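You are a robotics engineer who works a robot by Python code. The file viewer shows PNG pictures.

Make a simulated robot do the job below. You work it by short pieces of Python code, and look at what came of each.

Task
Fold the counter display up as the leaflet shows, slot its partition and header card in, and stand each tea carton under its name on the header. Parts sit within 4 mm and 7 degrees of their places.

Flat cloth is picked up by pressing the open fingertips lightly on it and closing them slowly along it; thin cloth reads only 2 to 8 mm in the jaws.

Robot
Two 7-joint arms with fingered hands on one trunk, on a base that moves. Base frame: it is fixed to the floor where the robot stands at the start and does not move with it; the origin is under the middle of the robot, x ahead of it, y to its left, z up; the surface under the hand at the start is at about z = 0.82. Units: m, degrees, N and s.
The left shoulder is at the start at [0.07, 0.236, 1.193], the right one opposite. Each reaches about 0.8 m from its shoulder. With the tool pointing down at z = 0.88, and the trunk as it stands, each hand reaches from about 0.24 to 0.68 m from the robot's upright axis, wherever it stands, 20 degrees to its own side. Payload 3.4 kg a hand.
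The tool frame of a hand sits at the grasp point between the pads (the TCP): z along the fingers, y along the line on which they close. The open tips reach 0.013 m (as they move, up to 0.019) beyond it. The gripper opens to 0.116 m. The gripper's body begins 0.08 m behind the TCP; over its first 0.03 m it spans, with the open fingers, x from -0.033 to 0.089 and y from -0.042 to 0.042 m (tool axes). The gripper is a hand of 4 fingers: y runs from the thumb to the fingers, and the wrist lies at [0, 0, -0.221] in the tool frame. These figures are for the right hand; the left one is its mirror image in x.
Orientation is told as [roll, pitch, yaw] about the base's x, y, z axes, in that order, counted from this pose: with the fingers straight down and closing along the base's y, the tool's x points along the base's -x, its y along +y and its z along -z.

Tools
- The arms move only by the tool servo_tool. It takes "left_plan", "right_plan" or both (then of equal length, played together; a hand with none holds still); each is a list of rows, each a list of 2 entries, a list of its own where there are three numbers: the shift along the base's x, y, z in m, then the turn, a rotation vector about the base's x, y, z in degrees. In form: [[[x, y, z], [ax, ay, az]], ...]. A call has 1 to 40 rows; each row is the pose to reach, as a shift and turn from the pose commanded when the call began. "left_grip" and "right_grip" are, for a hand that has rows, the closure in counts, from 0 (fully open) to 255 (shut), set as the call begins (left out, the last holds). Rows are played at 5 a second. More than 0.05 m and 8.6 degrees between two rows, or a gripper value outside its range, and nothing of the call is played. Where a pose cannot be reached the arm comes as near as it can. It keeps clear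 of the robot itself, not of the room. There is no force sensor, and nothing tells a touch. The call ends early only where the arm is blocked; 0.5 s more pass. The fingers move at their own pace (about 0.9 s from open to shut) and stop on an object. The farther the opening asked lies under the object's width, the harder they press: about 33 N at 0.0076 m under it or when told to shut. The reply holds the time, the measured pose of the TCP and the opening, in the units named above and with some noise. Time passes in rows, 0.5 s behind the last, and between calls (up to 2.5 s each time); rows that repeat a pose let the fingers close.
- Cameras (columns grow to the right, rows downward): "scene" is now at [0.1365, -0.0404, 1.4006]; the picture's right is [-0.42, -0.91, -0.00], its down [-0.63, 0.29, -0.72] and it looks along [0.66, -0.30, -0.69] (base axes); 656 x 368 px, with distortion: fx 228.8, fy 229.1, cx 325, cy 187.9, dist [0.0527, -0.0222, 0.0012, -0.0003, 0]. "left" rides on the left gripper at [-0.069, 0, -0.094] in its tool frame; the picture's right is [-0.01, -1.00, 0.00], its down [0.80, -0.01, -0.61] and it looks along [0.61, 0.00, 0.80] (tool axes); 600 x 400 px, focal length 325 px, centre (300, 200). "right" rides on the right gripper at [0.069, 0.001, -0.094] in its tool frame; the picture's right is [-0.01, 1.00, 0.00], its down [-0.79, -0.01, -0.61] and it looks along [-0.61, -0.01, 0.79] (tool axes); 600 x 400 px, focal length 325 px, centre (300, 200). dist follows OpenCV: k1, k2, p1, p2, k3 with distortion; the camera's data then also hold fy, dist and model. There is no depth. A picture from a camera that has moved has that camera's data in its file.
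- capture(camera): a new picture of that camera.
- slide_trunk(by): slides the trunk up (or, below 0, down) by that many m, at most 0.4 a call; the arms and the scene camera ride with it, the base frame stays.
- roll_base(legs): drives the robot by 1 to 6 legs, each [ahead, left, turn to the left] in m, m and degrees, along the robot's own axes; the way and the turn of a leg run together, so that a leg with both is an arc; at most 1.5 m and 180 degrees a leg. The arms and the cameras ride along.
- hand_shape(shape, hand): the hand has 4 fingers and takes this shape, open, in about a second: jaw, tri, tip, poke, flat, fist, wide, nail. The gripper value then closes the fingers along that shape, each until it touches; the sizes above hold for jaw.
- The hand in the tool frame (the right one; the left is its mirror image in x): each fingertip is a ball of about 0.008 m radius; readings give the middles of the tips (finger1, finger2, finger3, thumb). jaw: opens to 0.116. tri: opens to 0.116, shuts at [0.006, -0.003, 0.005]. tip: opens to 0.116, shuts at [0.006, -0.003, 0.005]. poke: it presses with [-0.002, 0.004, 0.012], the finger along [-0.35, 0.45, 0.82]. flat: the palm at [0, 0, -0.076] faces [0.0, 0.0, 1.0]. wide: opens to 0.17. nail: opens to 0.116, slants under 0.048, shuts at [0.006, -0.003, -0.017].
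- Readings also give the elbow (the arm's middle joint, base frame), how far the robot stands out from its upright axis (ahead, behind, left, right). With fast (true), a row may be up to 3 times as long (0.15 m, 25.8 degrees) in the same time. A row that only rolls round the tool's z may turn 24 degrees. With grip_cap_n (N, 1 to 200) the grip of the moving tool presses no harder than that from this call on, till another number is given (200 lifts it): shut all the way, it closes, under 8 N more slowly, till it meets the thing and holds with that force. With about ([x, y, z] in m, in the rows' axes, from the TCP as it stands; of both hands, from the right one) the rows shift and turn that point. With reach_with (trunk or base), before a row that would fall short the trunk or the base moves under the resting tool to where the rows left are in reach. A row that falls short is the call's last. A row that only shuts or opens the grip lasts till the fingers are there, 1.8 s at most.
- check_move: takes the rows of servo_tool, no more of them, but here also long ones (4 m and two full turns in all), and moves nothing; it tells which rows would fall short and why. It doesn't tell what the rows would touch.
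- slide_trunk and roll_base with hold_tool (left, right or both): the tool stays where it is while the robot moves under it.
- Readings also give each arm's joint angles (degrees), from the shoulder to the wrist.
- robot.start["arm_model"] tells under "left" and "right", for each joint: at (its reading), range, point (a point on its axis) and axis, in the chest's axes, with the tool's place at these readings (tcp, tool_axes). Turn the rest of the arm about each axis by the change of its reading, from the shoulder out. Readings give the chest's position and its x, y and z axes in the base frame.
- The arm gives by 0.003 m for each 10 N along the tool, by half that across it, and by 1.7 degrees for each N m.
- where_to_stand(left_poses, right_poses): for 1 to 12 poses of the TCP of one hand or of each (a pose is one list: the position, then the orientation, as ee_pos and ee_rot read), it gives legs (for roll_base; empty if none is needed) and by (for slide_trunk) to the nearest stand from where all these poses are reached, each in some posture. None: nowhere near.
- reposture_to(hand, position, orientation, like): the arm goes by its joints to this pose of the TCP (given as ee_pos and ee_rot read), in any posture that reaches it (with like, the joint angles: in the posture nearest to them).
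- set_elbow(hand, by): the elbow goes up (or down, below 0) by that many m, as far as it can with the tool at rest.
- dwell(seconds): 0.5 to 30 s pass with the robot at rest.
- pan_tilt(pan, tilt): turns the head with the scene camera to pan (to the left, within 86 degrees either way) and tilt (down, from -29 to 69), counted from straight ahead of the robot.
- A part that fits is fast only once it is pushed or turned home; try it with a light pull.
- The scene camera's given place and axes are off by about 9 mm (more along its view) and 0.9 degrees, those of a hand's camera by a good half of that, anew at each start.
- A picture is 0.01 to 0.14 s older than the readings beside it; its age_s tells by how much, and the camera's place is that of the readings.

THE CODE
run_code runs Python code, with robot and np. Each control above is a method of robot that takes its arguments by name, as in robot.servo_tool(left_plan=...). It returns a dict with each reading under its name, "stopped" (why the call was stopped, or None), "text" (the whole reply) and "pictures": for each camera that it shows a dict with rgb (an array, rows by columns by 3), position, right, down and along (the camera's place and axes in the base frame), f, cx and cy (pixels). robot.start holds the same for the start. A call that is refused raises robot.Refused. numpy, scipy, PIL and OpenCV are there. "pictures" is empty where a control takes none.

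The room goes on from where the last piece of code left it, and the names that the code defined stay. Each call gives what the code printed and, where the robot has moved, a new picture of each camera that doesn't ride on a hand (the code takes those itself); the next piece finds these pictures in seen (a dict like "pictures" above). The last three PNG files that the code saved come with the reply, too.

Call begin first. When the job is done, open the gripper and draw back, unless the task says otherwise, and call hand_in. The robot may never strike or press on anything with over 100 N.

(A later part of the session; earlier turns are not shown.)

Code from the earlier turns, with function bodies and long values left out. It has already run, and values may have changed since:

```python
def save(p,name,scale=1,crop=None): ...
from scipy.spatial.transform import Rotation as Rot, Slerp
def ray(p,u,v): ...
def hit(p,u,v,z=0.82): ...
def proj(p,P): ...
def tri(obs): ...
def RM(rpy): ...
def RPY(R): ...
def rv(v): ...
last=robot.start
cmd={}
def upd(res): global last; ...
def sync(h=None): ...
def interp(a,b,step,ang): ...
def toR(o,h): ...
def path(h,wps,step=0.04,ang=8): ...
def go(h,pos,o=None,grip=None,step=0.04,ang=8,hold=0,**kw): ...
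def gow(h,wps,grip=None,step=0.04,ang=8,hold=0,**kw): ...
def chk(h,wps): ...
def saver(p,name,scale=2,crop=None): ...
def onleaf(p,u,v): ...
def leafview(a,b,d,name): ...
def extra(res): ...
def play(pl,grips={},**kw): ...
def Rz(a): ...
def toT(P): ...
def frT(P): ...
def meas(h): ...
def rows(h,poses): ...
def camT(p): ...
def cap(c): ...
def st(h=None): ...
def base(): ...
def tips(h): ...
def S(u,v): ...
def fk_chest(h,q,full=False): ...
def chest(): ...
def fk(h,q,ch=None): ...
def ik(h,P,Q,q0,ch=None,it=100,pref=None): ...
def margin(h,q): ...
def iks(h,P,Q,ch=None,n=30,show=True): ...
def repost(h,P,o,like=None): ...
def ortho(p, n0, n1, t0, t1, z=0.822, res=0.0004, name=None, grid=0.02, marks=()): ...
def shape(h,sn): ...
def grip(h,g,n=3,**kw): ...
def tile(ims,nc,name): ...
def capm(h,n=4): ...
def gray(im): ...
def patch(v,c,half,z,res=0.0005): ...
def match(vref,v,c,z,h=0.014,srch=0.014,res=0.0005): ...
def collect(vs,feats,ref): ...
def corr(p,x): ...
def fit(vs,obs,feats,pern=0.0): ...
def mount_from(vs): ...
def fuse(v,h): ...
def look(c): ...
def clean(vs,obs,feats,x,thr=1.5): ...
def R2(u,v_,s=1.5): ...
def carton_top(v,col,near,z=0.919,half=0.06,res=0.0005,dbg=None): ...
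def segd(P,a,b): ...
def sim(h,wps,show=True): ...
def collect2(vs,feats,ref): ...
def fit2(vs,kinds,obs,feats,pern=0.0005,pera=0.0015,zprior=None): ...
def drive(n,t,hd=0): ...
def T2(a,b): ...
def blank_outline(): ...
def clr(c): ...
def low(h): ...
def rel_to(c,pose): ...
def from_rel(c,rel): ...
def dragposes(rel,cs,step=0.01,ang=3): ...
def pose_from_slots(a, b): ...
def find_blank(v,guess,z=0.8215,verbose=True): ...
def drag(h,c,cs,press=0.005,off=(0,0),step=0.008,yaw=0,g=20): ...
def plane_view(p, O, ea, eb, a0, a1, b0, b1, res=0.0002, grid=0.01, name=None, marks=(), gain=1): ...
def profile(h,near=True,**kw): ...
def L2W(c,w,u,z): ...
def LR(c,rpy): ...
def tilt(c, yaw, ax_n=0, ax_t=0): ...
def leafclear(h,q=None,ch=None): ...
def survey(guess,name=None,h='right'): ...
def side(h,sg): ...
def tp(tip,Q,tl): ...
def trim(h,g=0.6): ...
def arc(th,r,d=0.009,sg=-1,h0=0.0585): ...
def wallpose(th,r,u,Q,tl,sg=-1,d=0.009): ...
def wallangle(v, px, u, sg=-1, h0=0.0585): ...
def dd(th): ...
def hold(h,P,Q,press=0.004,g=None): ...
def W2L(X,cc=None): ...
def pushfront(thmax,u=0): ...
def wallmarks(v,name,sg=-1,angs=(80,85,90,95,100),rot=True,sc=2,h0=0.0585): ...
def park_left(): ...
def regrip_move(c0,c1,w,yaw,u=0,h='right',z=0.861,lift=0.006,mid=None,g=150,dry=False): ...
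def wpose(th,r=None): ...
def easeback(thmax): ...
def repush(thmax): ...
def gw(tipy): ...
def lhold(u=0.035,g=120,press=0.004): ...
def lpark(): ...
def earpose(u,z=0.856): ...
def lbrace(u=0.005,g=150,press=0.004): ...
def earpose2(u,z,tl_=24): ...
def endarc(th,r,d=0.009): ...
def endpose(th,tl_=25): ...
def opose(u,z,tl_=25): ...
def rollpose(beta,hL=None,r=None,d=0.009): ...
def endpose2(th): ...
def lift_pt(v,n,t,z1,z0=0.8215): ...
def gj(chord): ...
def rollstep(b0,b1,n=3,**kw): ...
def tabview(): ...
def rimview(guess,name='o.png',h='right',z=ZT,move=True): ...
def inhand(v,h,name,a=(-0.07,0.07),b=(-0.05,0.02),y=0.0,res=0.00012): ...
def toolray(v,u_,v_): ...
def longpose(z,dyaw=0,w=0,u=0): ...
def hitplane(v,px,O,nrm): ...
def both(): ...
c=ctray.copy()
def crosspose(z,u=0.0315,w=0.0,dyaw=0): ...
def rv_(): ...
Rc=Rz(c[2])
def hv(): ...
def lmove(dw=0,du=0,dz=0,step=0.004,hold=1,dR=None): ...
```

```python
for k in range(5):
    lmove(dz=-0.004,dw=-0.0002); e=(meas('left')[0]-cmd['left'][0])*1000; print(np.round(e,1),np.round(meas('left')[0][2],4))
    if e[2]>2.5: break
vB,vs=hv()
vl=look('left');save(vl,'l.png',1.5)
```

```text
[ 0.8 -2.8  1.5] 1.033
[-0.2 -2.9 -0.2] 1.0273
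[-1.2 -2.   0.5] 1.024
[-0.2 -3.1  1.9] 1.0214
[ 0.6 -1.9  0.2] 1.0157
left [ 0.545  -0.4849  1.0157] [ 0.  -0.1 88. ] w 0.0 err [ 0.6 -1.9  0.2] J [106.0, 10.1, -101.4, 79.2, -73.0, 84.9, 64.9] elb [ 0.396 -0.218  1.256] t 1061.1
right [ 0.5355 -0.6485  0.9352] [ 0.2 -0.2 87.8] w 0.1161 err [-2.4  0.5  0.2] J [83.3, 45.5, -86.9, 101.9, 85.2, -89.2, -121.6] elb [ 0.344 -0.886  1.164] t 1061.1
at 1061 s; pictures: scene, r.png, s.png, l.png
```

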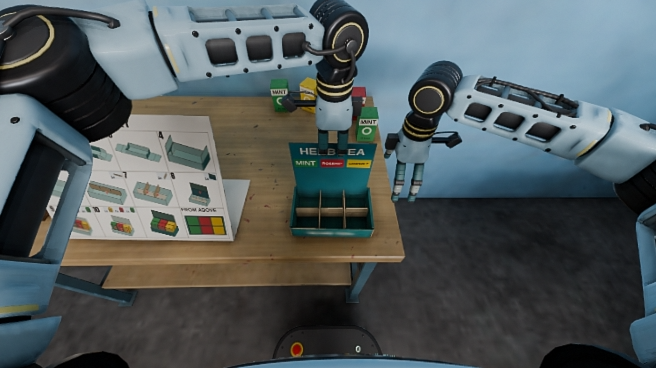

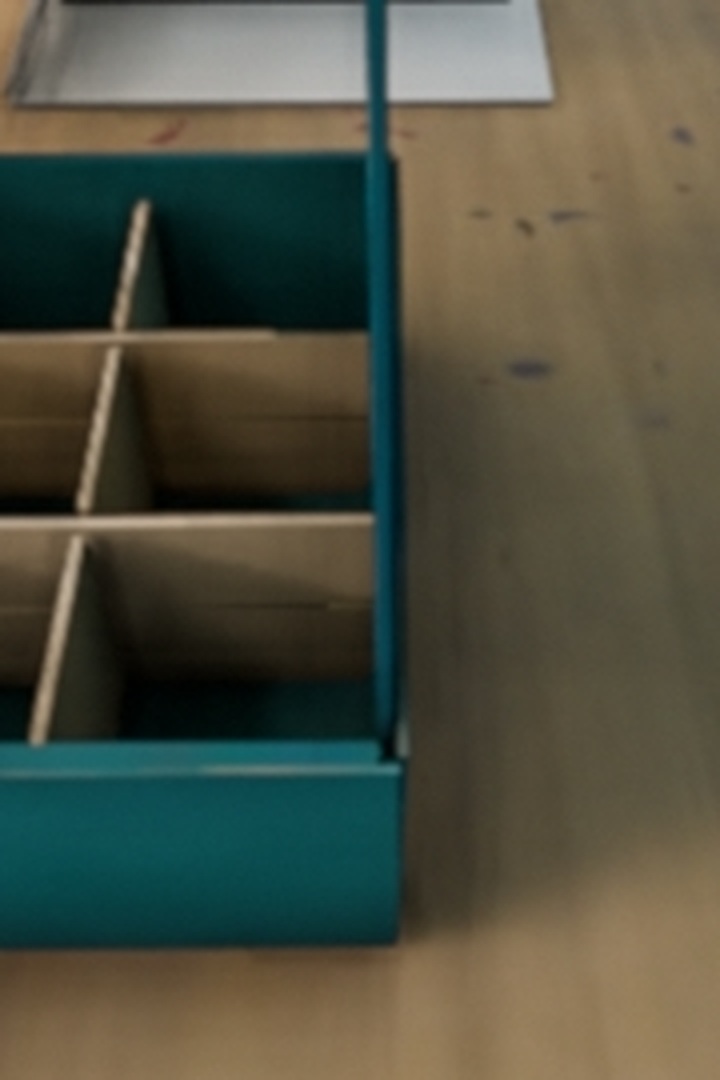

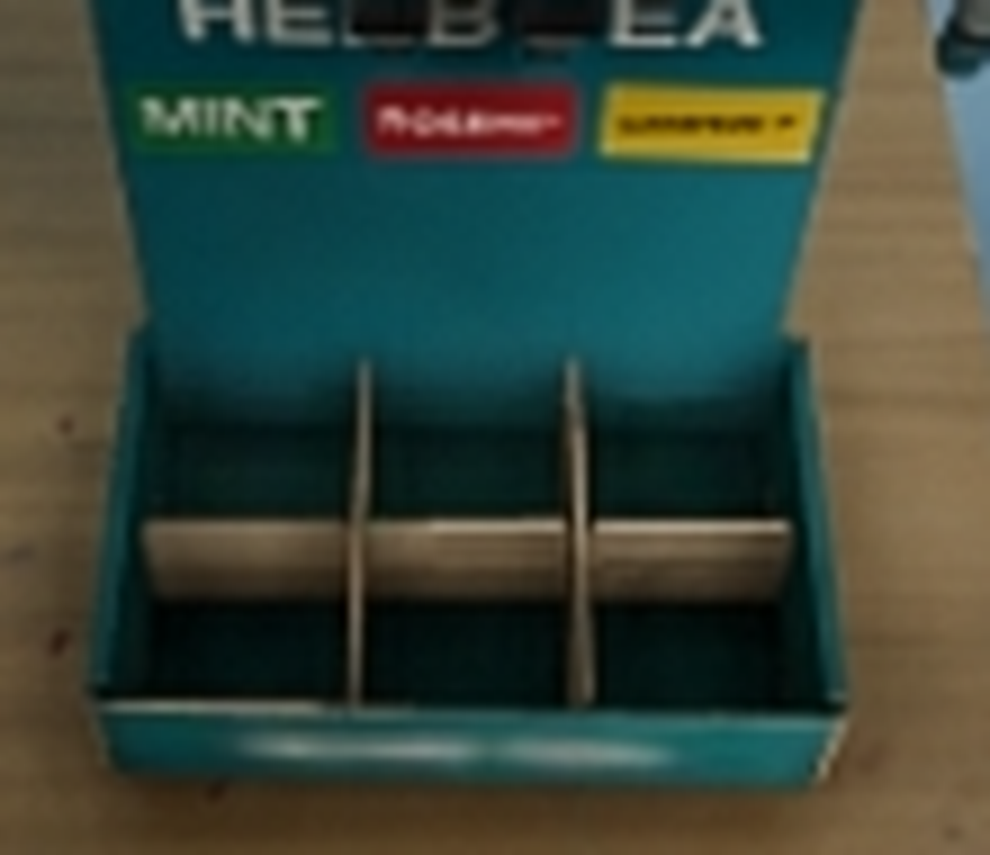

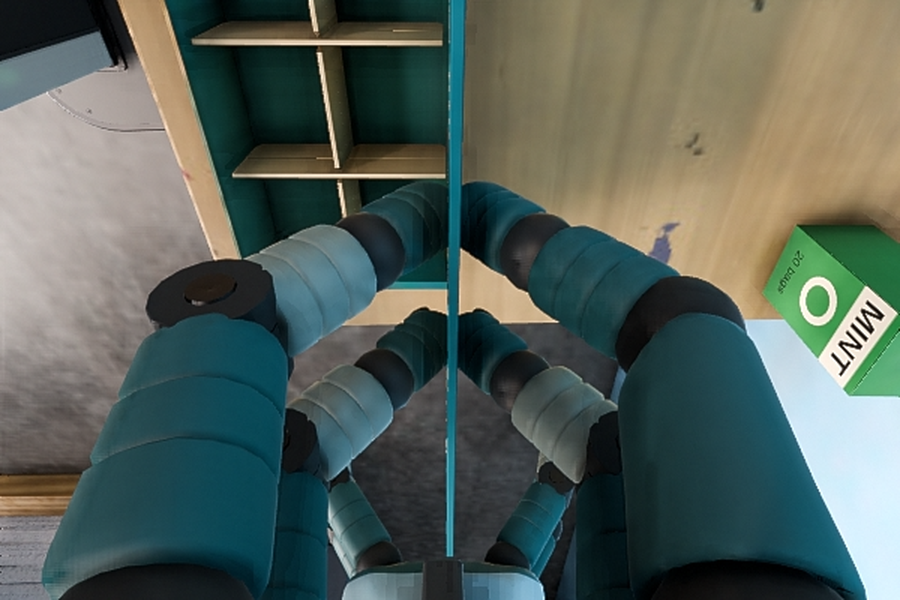

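```python
for k in range(9):
    lmove(dz=-0.004 if k<4 else -0.002,dw=-0.0002,du=-0.0002); e=(meas('left')[0]-cmd['left'][0])*1000; print(np.round(e,1),np.round(meas('left')[0][2],4))
    if e[2]>2.8: break
vB,vs=hv()
vl2=look('left');save(vl2,'l.png',1.5)
```

```text
[ 0.2 -3.3 -0.1] 1.0114
[ 1.9 -3.6  0.2] 1.0077
[ 0.1 -2.3  1.2] 1.0047
[-0.2 -3.9  0.8] 1.0003
[ 0.1 -1.6  0.8] 0.9983
[-1.3 -2.6 -1.2] 0.9943
[-1.2 -3.1  0.7] 0.9942
[-1.  -3.3  2.7] 0.9942
[-1.2 -2.8  3.7] 0.9932
left [ 0.5413 -0.4876  0.9932] [-0.2 -0.1 87.9] w 0.0 err [-1.2 -2.8  3.7] J [104.1, 9.9, -102.7, 80.2, -74.7, 82.6, 65.9] elb [ 0.4   -0.219  1.249] t 1067.6
right [ 0.5345 -0.6478  0.9363] [ 0.2 -0.2 87.8] w 0.1161 err [-3.5  1.1  1.3] J [83.3, 45.4, -86.9, 101.8, 85.2, -89.2, -121.6] elb [ 0.342 -0.887  1.164] t 1067.6
at 1068 s; pictures: scene, r.png, s.png, l.png
```

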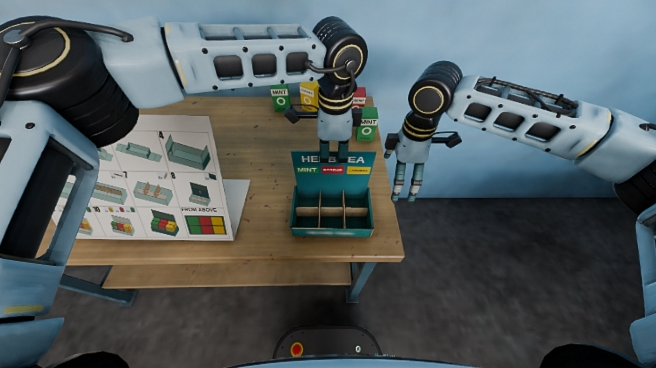

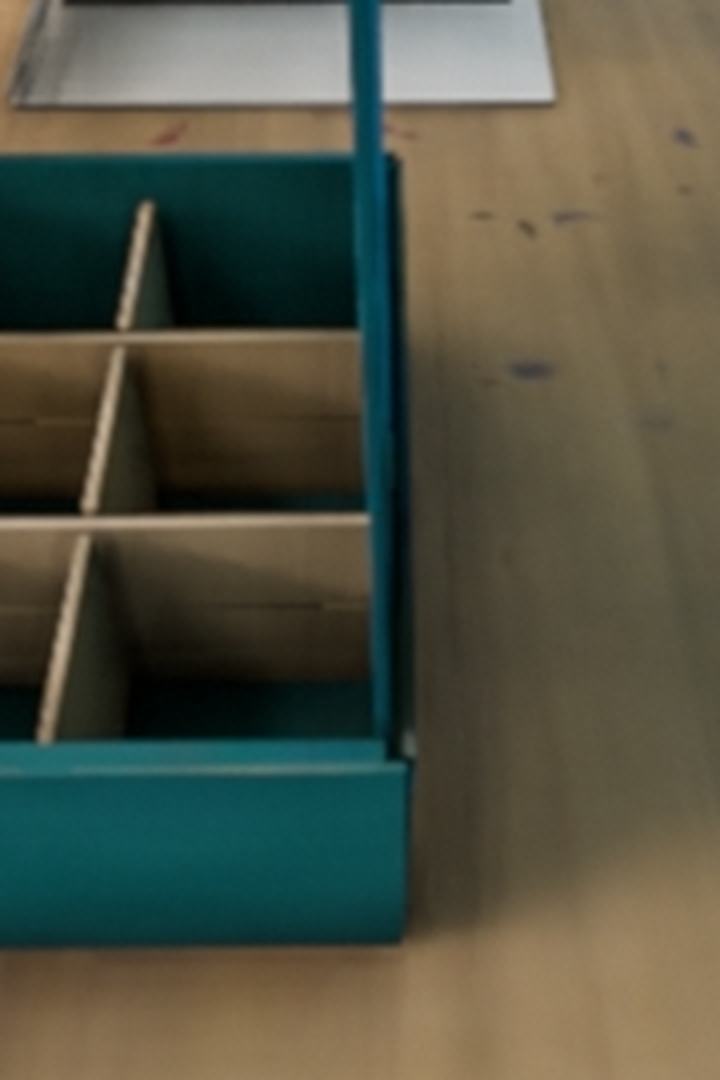

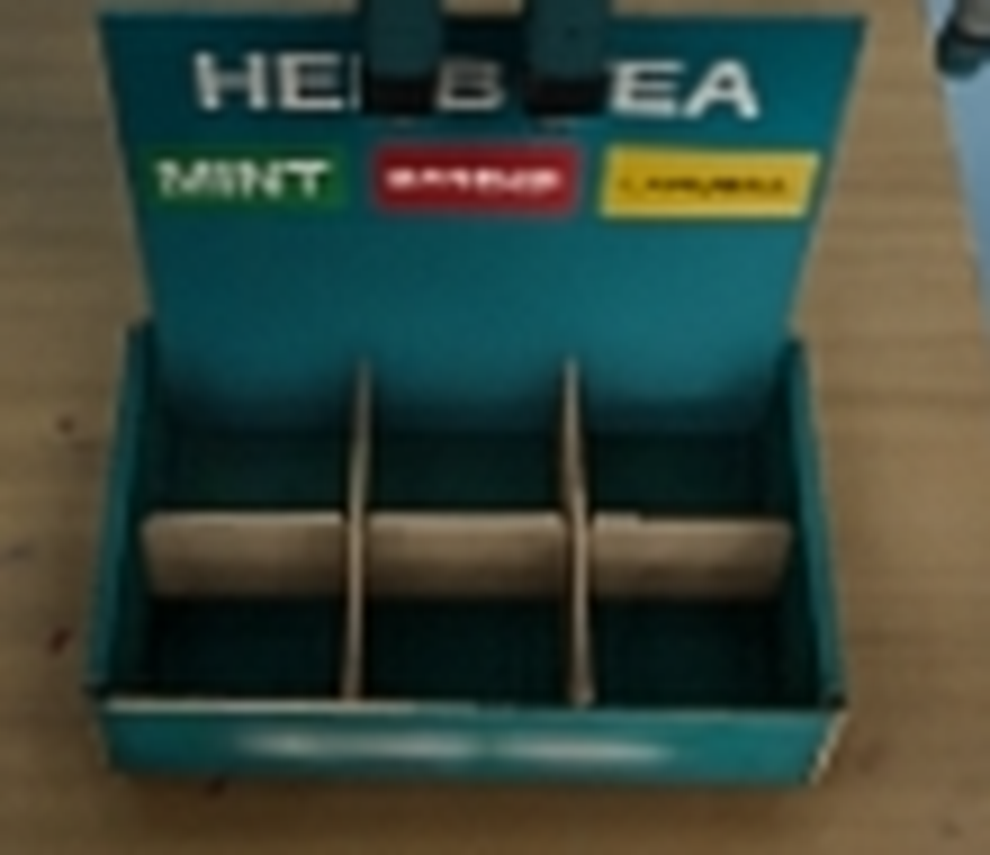

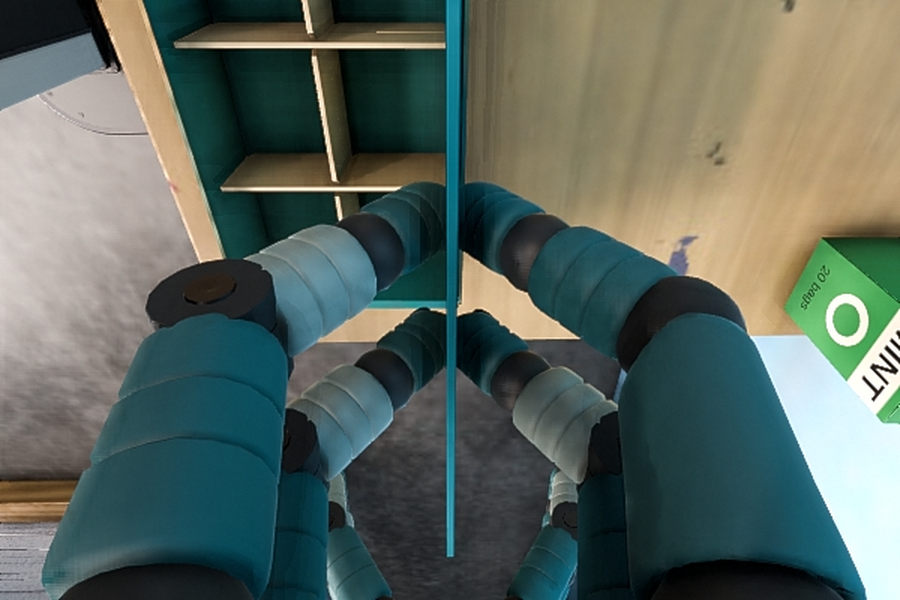

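```python
lmove(dz=0.003)
grip('left',190,n=4)
lmove(dz=0.06,step=0.015)
vB,vs=hv()
vl2=look('left');save(vl2,'l.png',1.5)
```

```text
left [ 0.5416 -0.4871  1.0531] [-0.1 -0.1 88. ] w 0.0302 err [-0.9 -2.3  0.6] J [108.9, 9.9, -98.7, 78.0, -70.8, 88.9, 64.6] elb [ 0.393 -0.218  1.271] t 1071.4
right [ 0.5366 -0.6484  0.9363] [ 0.2 -0.2 87.8] w 0.1161 err [-1.3  0.5  1.3] J [83.4, 45.5, -86.9, 101.9, 85.2, -89.3, -121.5] elb [ 0.343 -0.883  1.165] t 1071.4
at 1071 s; pictures: scene, r.png, s.png, l.png
```

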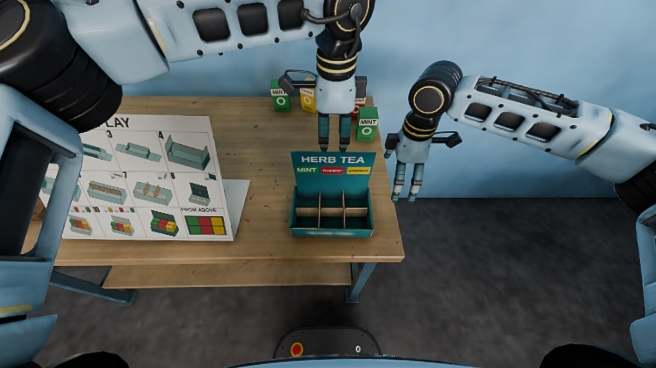

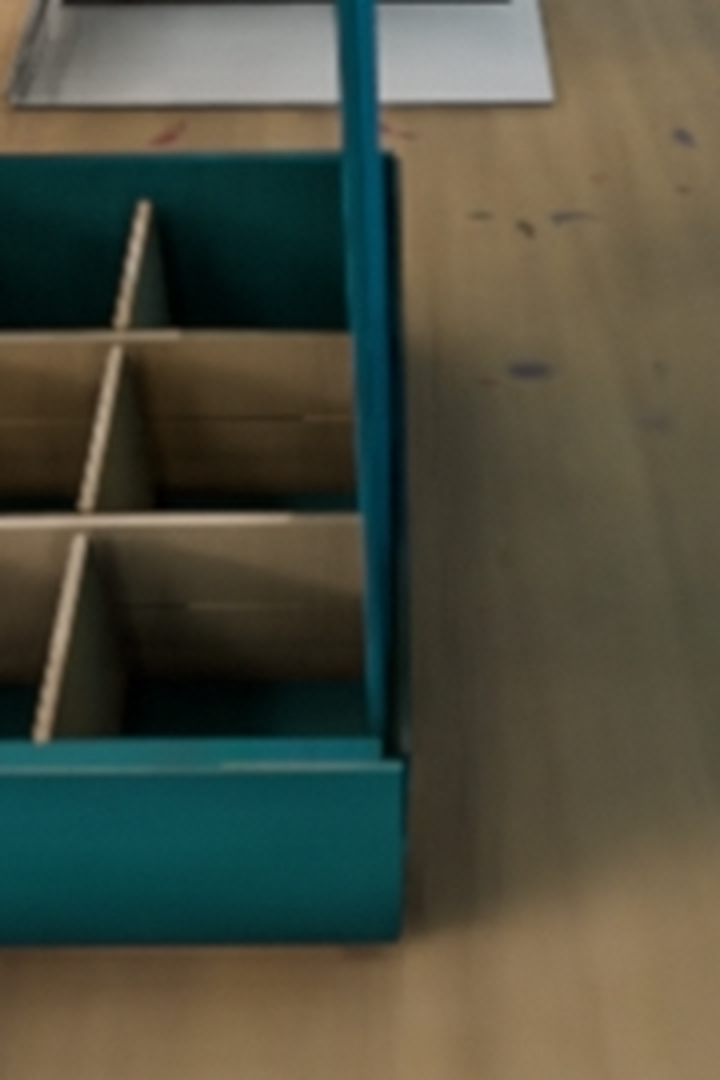

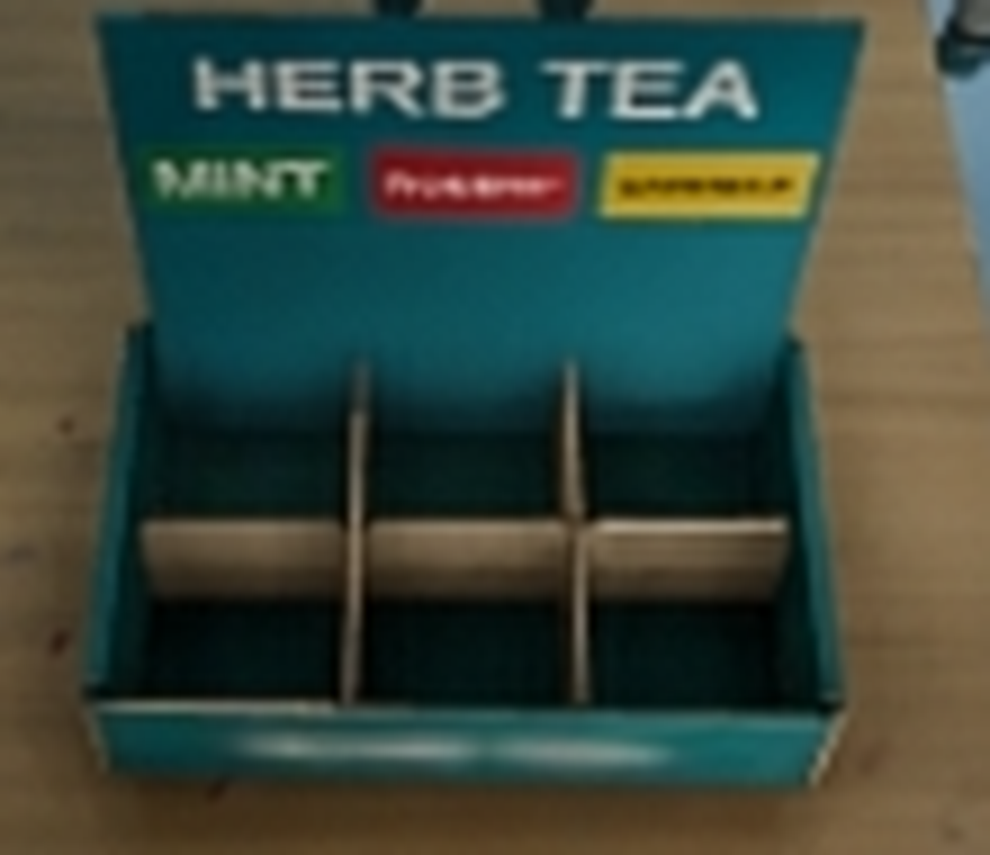

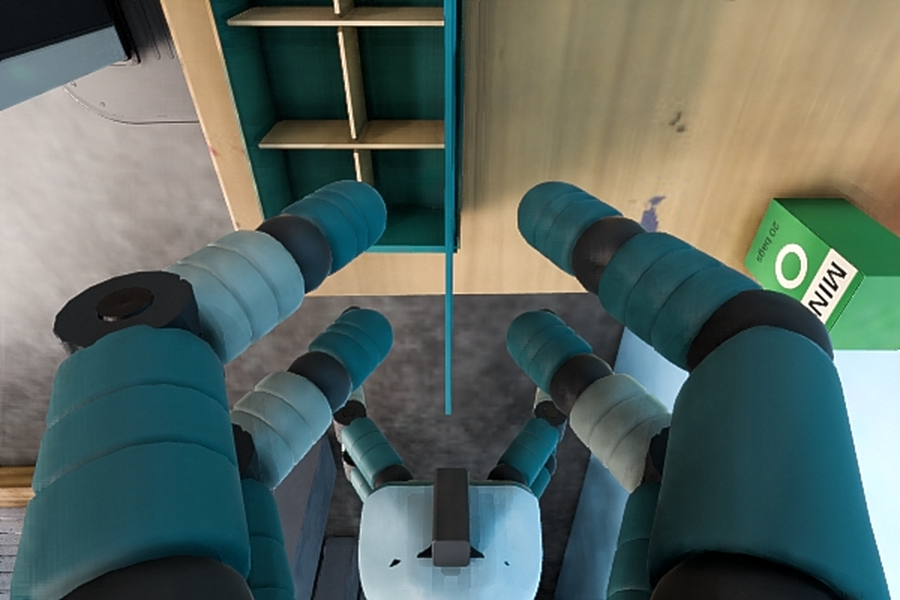

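```python
lpark()
print(last['text'])
upd(robot.pan_tilt(pan=-60,tilt=45)); v=look('scene'); save(v,'s.png',2)
upd(robot.pan_tilt(pan=0,tilt=55)); vs=look('scene')
print(hit(vs,500,198,0.0),hit(vs,620,198,0.0))
```

```text
clock: 1077.2
left_ee_pos: [0.248, -0.3522, 1.1612]
left_ee_rot: [0.1, -0.2, -17.0]
left_grip_width: 0.0305
left_shape: jaw
left_fingertips: [[-0.0195, 0.0216, 0.0035], [0.0189, 0.024, 0.005], [0.0188, -0.0229, 0.0046], [-0.0182, -0.0232, 0.004]]
left_joint angles: [114.7, 65.4, -70.7, 133.1, -52.0, 111.3, -13.0]
left_elbow: [0.242, -0.0741, 1.2565]
right_ee_pos: [0.3233, -0.7756, 0.9358]
right_ee_rot: [0.2, -0.1, 70.8]
right_grip_width: 0.1161
right_shape: jaw
right_fingertips: [[0.0182, 0.067, 0.0058], [-0.0189, 0.0656, 0.0046], [-0.0182, -0.0658, 0.0057], [0.0178, -0.0663, 0.0048]]
right_joint angles: [83.1, 45.3, -87.1, 101.7, 85.0, -89.0, -121.7]
right_elbow: [0.0667, -0.9437, 1.1657]
left joints allow a turn about the tool's z of: [160.0, -190.0]
trunk travel left (down, up): [-0.694, 0.246]
robot x, y, heading: [-0.0772, -0.471, -16.9]
stands out: [0.553, 0.263, 0.539, 0.475]
chest position: [-0.0771, -0.4715, 1.1892]
chest axes: [[0.9559, -0.2936, -0.0025], [0.2936, 0.9559, -0.0001], [0.0024, -0.0006, 1.0]]
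head pan, tilt: [0.0, 55.0]
[ 1.0682 -1.6952  0.    ] [ 1.0708 -2.5255  0.    ]
at 1081 s; pictures: scene, s.png
```

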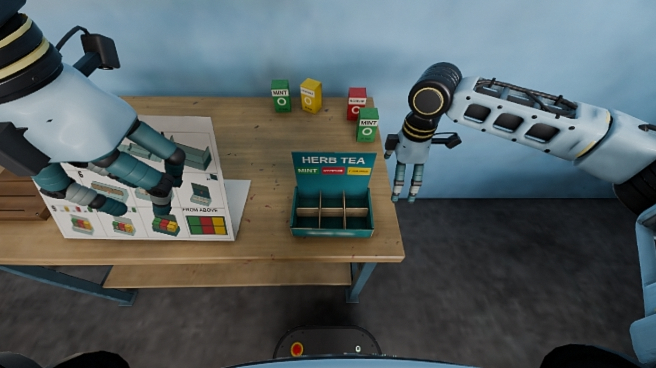

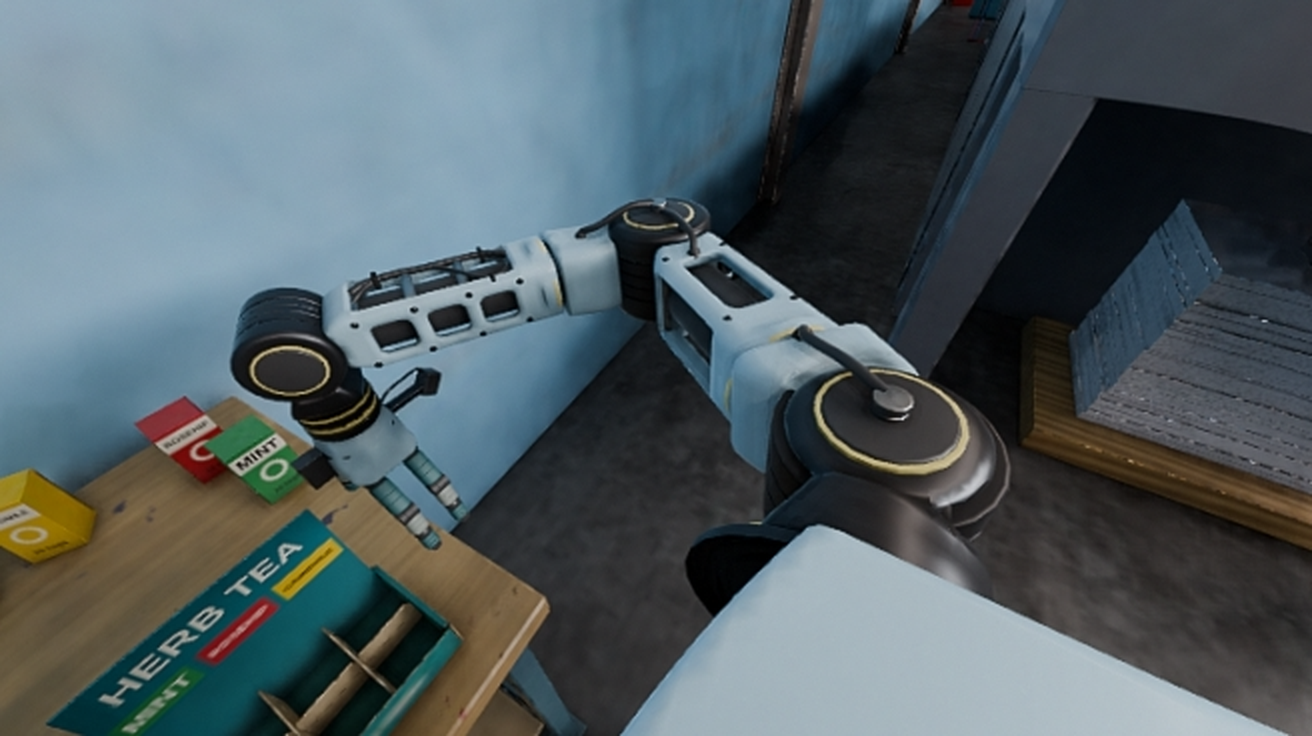

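```python
for px in [(1020,445),(1312,560),(1025,325),(925,372),(770,200)]:
    print(px,np.round(hit(v,px[0]/2,px[1]/2,0.0),2))
def hdr_pts():
    U,Z=np.meshgrid(np.linspace(-0.095,0.095,20),np.linspace(0.87,1.008,15))
    return np.array([L2W(c,0.056,u,z) for u,z in zip(U.ravel(),Z.ravel())])
def hdrclear(h,q,ch=None):
    HP=hdr_pts()
    P,Q,pts,_=fk(h,q,ch); sg=1 if h=='right' else -1
    return dict(fore=round(float(segd(HP,pts[3],pts[5])-0.055),3),upper=round(float(segd(HP,pts[1],pts[3])-0.06),3),hand=round(float(segd(HP,pts[5],P-Q[:,2]*0.09)-0.05),3),cam=round(float(np.linalg.norm(HP-(P+Q@[sg*0.075,0,-0.1]),axis=1).min()-0.03),3),fing=round(float(min(segd(HP,P+Q@[x,y,0.005],P+Q@[x,y*0.5,-0.08]) for x in (-0.019,0.019) for y in (-0.06,0.06))-0.012),3))
def sim2(h,wps):
    q=np.array(last[h+'_joint angles'],float);mn={};mm=999;allok=True;lf=9
    for P,Q in path(h,wps):
        q,ok=ik(h,P,Q,q);allok&=ok;cl=hdrclear(h,q);mm=min(mm,margin(h,q)); lf=min(lf,min(leafclear(h,q).values()))
        for k in cl: mn[k]=min(mn.get(k,9),float(cl[k]))
    print('ok',allok,'margin',round(mm),'hdr',mn,'leaf',lf,'q',np.round(q))
    return allok,min(min(mn.values()),lf)
sim2('right',[([0.535,-0.70,1.0],None),([0.62,-0.70,1.02],[0,-15,20]),([0.69,-0.63,1.0],[0,-25,0])])
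```

```text
(1020, 445) [-0.5  -2.13  0.  ]
(1312, 560) [-1.3  -2.09  0.  ]
(1025, 325) [-0.51 -2.94  0.  ]
(925, 372) [-0.15 -2.37  0.  ]
(770, 200) [ 0.99 -3.65  0.  ]
ok True margin 19 hdr {'fore': 0.134, 'upper': 0.289, 'hand': 0.041, 'cam': 0.051, 'fing': 0.052} leaf 0.314 q [ 88.  34. -85.  83.  69. -77. -40.]
at 1081 s; pictures: none, as the robot has not moved
```

```python
go('right',[0.53,-0.71,1.0])
drive(0.10,-0.47)
wp=[([0.63,-0.71,1.02],[0,-15,20]),([0.71,-0.63,1.0],[0,-22,0])]
r_=sim2('right',wp)
if r_[0] and r_[1]>0.03:
    gow('right',wp,hold=2)
vr=look('right');saver(vr,'r.png',2);st()
```

```text
base (array([ 0.0962, -0.47  ]), -0.10000000000000142, 1.1896)
ok True margin 20 hdr {'fore': 0.161, 'upper': 0.275, 'hand': 0.107, 'cam': 0.068, 'fing': 0.066} leaf 0.322 q [ 87.  35. -83.  84.  71. -80. -41.]
left [ 0.3762 -0.2616  1.1602] [ 0.1 -0.2 -0. ] w 0.0305 err [-0.7 -0.7 -0.1] J [114.5, 65.7, -70.7, 133.6, -52.2, 111.0, -12.9] elb [0.288 0.003 1.259] t 1087.5
right [ 0.71   -0.6285  1.0014] [  0.1 -21.8   0.1] w 0.1161 err [-0.   1.5  1.4] J [86.5, 34.7, -82.4, 84.7, 69.8, -81.0, -40.0] elb [ 0.404 -0.84   1.184] t 1087.5
at 1088 s; pictures: scene, r.png
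```

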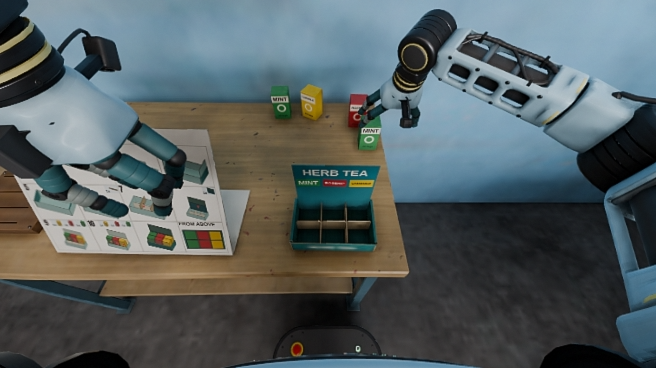

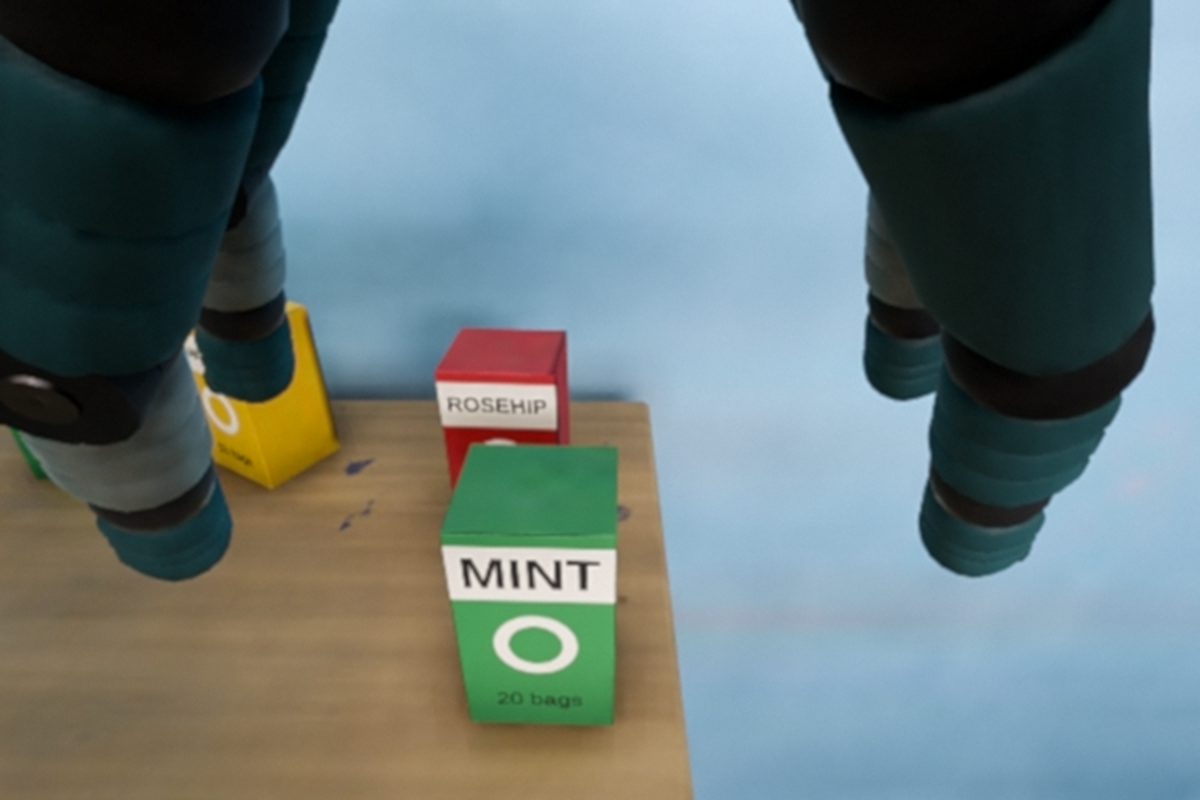

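```python
from scipy.optimize import least_squares
def boxc(p,sw,su,top,dims=None):
    # p=(n,t,yaw); sw -1 front/+1 rear; su +1 left/-1 right
    D,Wd,H=dims
    return np.r_[np.array(p[:2])+Rz(p[2])[:2,:2]@np.array([sw*D/2,su*Wd/2]),0.82+(H if top else 0)]
def fitbox(obs,guess,dims=None):
    def f(x):
        dm=dims if dims is not None else x[3:6]
        return np.concatenate([proj(v,boxc(x[:3],sw,su,tp_,dm))[0]-np.array(px) for v,px,sw,su,tp_ in obs])
    x0=list(guess)+([] if dims is not None else [0.051,0.0565,0.099])
    r=least_squares(f,x0,x_scale=[0.01,0.01,5]+([] if dims is not None else [0.01]*3))
    print(np.round(r.x,4),'rms',np.round(np.sqrt((r.fun**2).mean()),2)); return r.x
o=[(vr,R2(441,533,2),-1,1,1),(vr,R2(616,535,2),-1,-1,1),(vr,R2(471,445,2),1,1,1),(vr,R2(617,447,2),1,-1,1),(vr,R2(471,722,2),-1,1,0),(vr,R2(613,724,2),-1,-1,0)]
xg=fitbox(o,[0.795,-0.612,0])
o=[(vr,R2(435,372,2),-1,1,1),(vr,R2(555,375,2),-1,-1,1),(vr,R2(462,328,2),1,1,1),(vr,R2(567,330,2),1,-1,1)]
xr=fitbox(o,[0.9,-0.58,0],xg[3:])
```

```text
[ 0.7971 -0.609  -1.7169  0.0505  0.0571  0.0998] rms 0.28
[ 0.9086 -0.5842 -4.0257] rms 0.16
at 1088 s; pictures: none, as the robot has not moved
```

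```python
DIM=(0.0505,0.057,0.100)
def gpose(x,pitch,zt=0.905,back=0.003):
    Q=RM([0,pitch,x[2]]); P=np.r_[np.array(x[:2])+Rz(x[2])[:2,:2]@np.array([-back,0]),zt]
    return P,Q
P,Q=gpose(xg,-22)
wp=[(P-Q[:,2]*0.05+[0,0,0.01],Q),(P,Q,0.015)]
r_=sim2('right',wp); chk('right',wp)
if r_[0] and r_[1]>0.03:
    gow('right',wp,grip=55,hold=2)
vr=look('right');saver(vr,'r.png',2);st()
```

```text
ok True margin 35 hdr {'fore': 0.095, 'upper': 0.166, 'hand': 0.133, 'cam': 0.08, 'fing': 0.151} leaf 0.333 q [ 79.  12. -85.  42.  68. -66. -55.]
every row is in reach
right fingertips at the last pose, as now bent (base frame): [[0.588, -0.744, 0.893], [0.621, -0.756, 0.908], [0.579, -0.881, 0.908], [0.546, -0.87, 0.894]]
left [ 0.3759 -0.2604  1.1591] [ 0.  -0.2 -0. ] w 0.0305 err [-1.1  0.5 -1.2] J [114.5, 65.7, -70.7, 133.6, -52.2, 111.0, -12.9] elb [0.288 0.003 1.259] t 1089.3
right [ 0.793  -0.6065  0.9044] [ -0.  -21.9  -1.5] w 0.0889 err [-1.1  2.5 -0.6] J [78.9, 12.1, -83.1, 43.4, 66.7, -66.9, -54.5] elb [ 0.435 -0.739  1.142] t 1089.3
at 1089 s; pictures: scene, r.png
```

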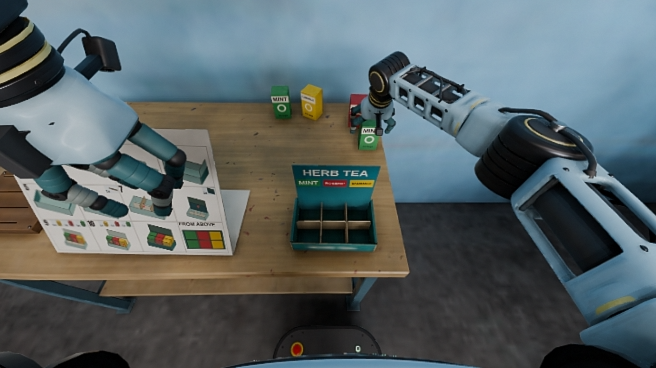

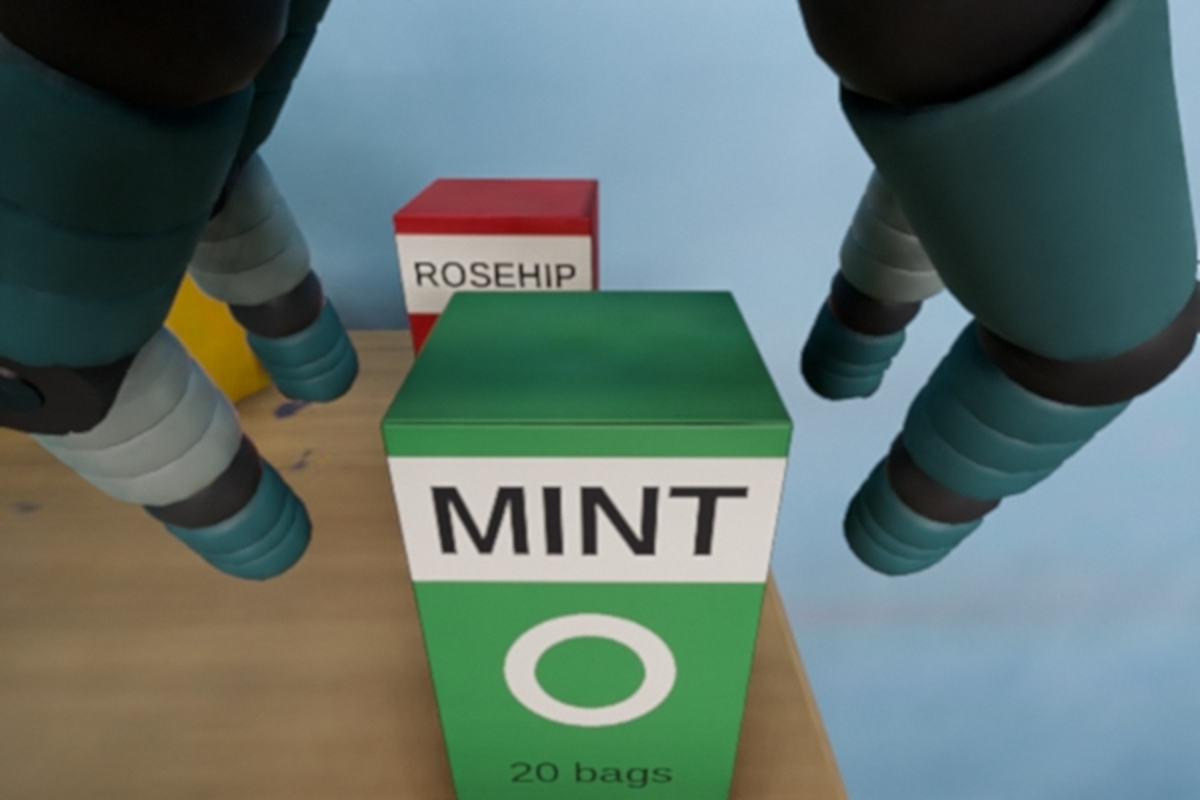

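```python
o=[(vr,R2(382,424,2),-1,1,1),(vr,R2(793,423,2),-1,-1,1),(vr,R2(454,292,2),1,1,1),(vr,R2(732,291,2),1,-1,1)]
xg2=fitbox(o,xg[:3],DIM)
go('right',cmd['right'][0]+[0,-0.002,0],hold=1)
grip('right',255,n=6,grip_cap_n=8); st()
go('right',cmd['right'][0]+[-0.005,0,0.03],step=0.01,hold=1)
vr=look('right');saver(vr,'r.png',2);st()
```

```text
[ 0.7942 -0.6097 -2.0434] rms 1.96
left [ 0.376  -0.2605  1.1591] [ 0.  -0.2 -0. ] w 0.0305 err [-1.   0.4 -1.2] J [114.5, 65.7, -70.7, 133.6, -52.2, 111.0, -12.9] elb [0.288 0.003 1.259] t 1092.4
right [ 0.7949 -0.6089  0.9042] [  0.1 -21.9  -1.5] w 0.0514 err [ 0.8  2.  -0.8] J [78.9, 12.4, -83.0, 43.4, 66.7, -66.8, -54.8] elb [ 0.435 -0.737  1.143] t 1092.4
left [ 0.3759 -0.2605  1.1591] [ 0.  -0.2 -0. ] w 0.0305 err [-1.1  0.4 -1.2] J [114.5, 65.7, -70.7, 133.6, -52.2, 111.0, -12.9] elb [0.288 0.003 1.259] t 1093.7
right [ 0.7878 -0.6076  0.9348] [  0.1 -22.   -1.4] w 0.0514 err [-1.3  3.3 -0.2] J [81.1, 15.2, -82.0, 49.4, 66.6, -70.8, -52.5] elb [ 0.433 -0.752  1.155] t 1093.7
at 1094 s; pictures: scene, r.png
```

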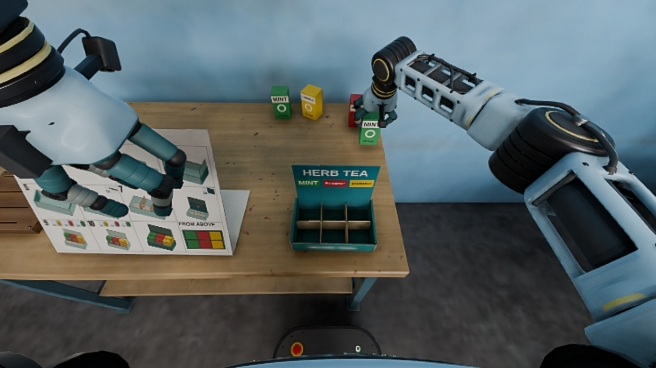

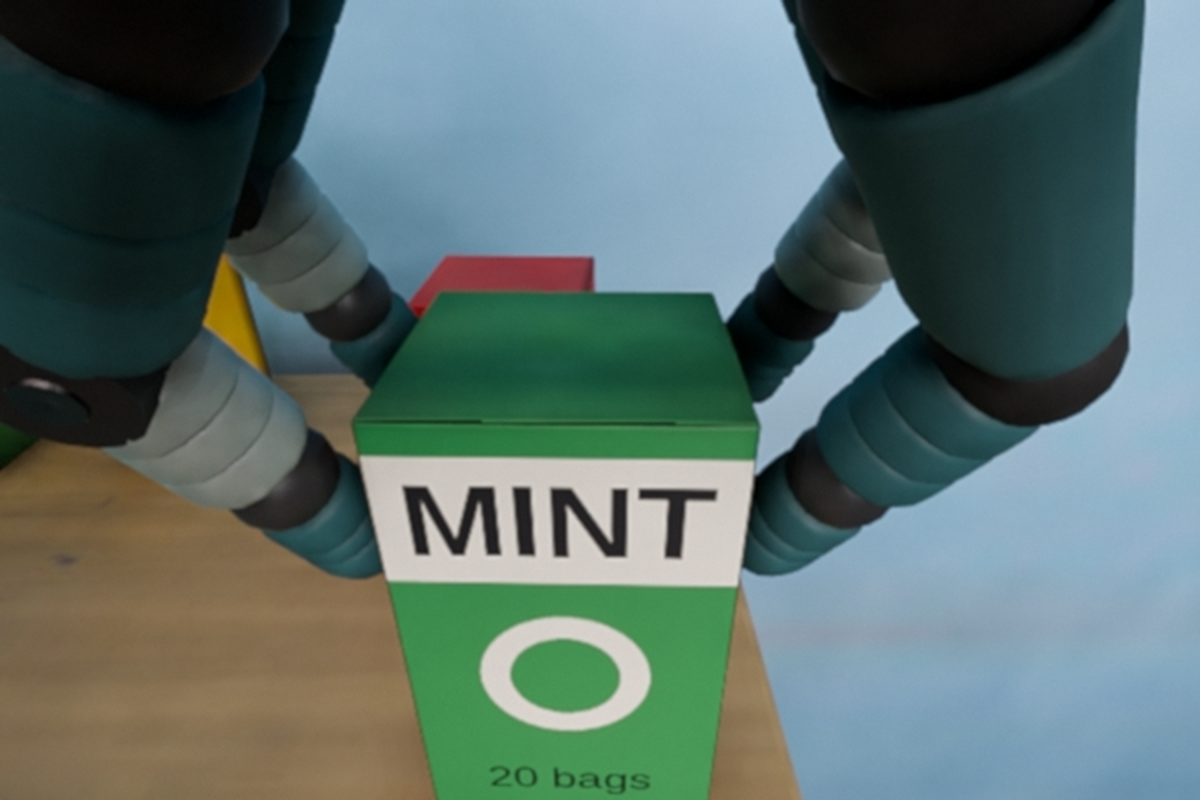

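```python
vin=vr
wp=[([0.74,-0.66,1.05],None),([0.68,-0.67,1.14],None)]
r_=sim2('right',wp); assert r_[0] and r_[1]>0.03
gow('right',wp,step=0.03)
drive(0.0,-0.30)
Qp=RM([0,-22,c[2]])
wp=[([0.42,-0.49,1.14],Qp),([0.40,-0.485,1.03],Qp)]
r_=sim2('right',wp); assert r_[0] and r_[1]>0.03
gow('right',wp,step=0.03,hold=2)
vr=look('right');saver(vr,'r.png',2);st()
```

```text
ok True margin 18 hdr {'fore': 0.139, 'upper': 0.209, 'hand': 0.159, 'cam': 0.108, 'fing': 0.163} leaf 0.345 q [ 97.  40. -73.  87.  78. -97. -44.]
base (array([-0.0006, -0.2978]), 0.0, 1.1855)
ok True margin 4 hdr {'fore': 0.264, 'upper': 0.298, 'hand': 0.154, 'cam': 0.188, 'fing': 0.108} leaf 0.156 q [ 89.  64. -78. 140.  77. -93. -14.]
left [ 0.2817 -0.0877  1.1601] [ 0.1 -0.2 -0. ] w 0.0305 err [-0.8  0.1  1. ] J [115.2, 65.2, -70.8, 132.6, -51.7, 111.5, -13.0] elb [0.195 0.178 1.254] t 1101.2
right [ 0.398  -0.4843  1.029 ] [ -0.1 -22.   -1.9] w 0.0513 err [-2.   0.7 -1. ] J [89.4, 64.1, -77.9, 140.3, 77.0, -92.8, -13.4] elb [ 0.214 -0.767  1.19 ] t 1101.2
at 1101 s; pictures: scene, r.png
```

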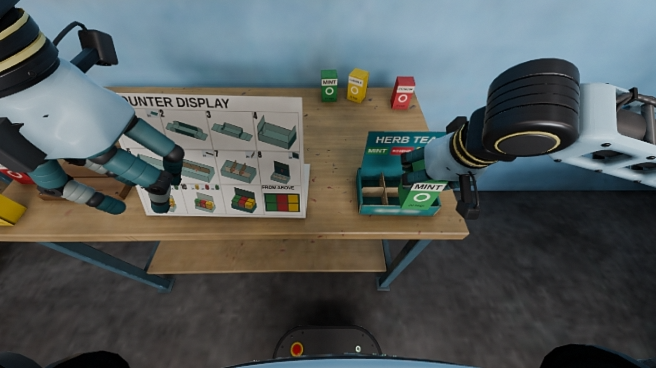

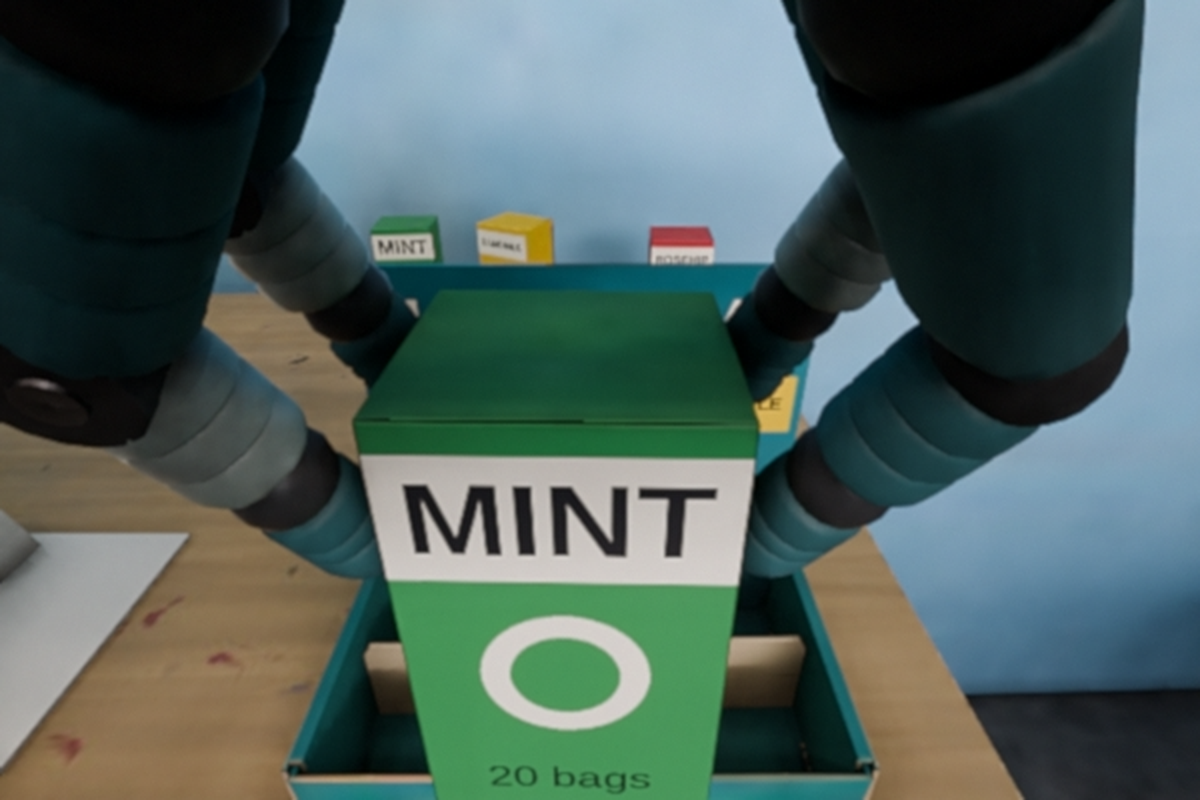

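```python
def fit6(v,pts,edges,X0,R0_,dims):
    # pts: [(px,(sw,su,dz))] dz below top ; edges: [(px,(sw,su))] points on vertical edges
    D,Wd,H=dims
    def pose(x): return X0+x[:3],rv(x[3:6])@R0_
    def f(x):
        X,R=pose(x); r=[]
        for px,(sw,su,dz) in pts: r+=list(proj(v,X+R@np.array([sw*D/2,su*Wd/2,-dz]))[0]-np.array(px))
        for px,(sw,su) in edges:
            a,b=proj(v,np.array([X+R@np.array([sw*D/2,su*Wd/2,0]),X+R@np.array([sw*D/2,su*Wd/2,-0.06])]))
            d=(b-a)/np.linalg.norm(b-a); e=np.array(px)-a; r.append(d[0]*e[1]-d[1]*e[0])
        return np.array(r)
    r=least_squares(f,np.zeros(6),x_scale=[0.01]*3+[5]*3); X,R=pose(r.x)
    return X,R,np.sqrt((r.fun**2).mean())
pts=[(R2(352,421,2),(-1,1,0)),(R2(760,424,2),(-1,-1,0)),(R2(440,290,2),(1,1,0)),(R2(713,293,2),(1,-1,0))]
edges=[(R2(436,798,2),(-1,1)),(R2(709,798,2),(-1,-1)),(R2(387,581,2),(-1,1)),(R2(738,587,2),(-1,-1))]
Pm,Qm=vr['tcp']
for dm in [(0.0505,0.057,0.1),(0.050,0.056,0.1),(0.050,0.055,0.1),(0.049,0.056,0.1),(0.051,0.056,0.1)]:
    X,R,e=fit6(vr,pts,edges,Pm+[0,0,0.015],Rz(c[2]),dm)
    print(dm,'top',np.round(Rc.T@(X-Pm),4),'bot',np.round(Rc.T@(X-R[:,2]*0.1-Pm),4),'rot',np.round(Rot.from_matrix(Rc.T@R).as_rotvec(degrees=True),1),round(e,2))
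for px,z in [((285,770),0.8735),((876,768),0.8735),((364,643),0.865),((803,636),0.865),((500,264),1.007)]:
    print(px,np.round(W2L(hit(vr,*R2(*px,2),z)),4))
```

```text
(0.0505, 0.057, 0.1) top [0.0036 0.0019 0.0146] bot [ 0.0034  0.0017 -0.0854] rot [-0.1  0.1 -1.6] 0.56
(0.05, 0.056, 0.1) top [0.0021 0.0018 0.0154] bot [ 0.0017  0.0016 -0.0846] rot [-0.1  0.2 -1.6] 0.46
(0.05, 0.055, 0.1) top [0.0008 0.0017 0.016 ] bot [ 0.      0.0015 -0.0839] rot [-0.1  0.4 -1.5] 0.28
(0.049, 0.056, 0.1) top [0.0015 0.0018 0.0155] bot [ 0.0015  0.0016 -0.0845] rot [-0.1  0.  -1.6] 0.73
(0.051, 0.056, 0.1) top [0.0026 0.0018 0.0152] bot [ 0.0019  0.0016 -0.0848] rot [-0.1  0.4 -1.5] 0.27
(285, 770) [-0.0577  0.1023  0.8735]
(876, 768) [-0.0576 -0.0975  0.8735]
(364, 643) [0.0014 0.0955 0.865 ]
(803, 636) [ 0.0043 -0.091   0.865 ]
(500, 264) [0.0712 0.036  1.007 ]
at 1101 s; pictures: none, as the robot has not moved
```

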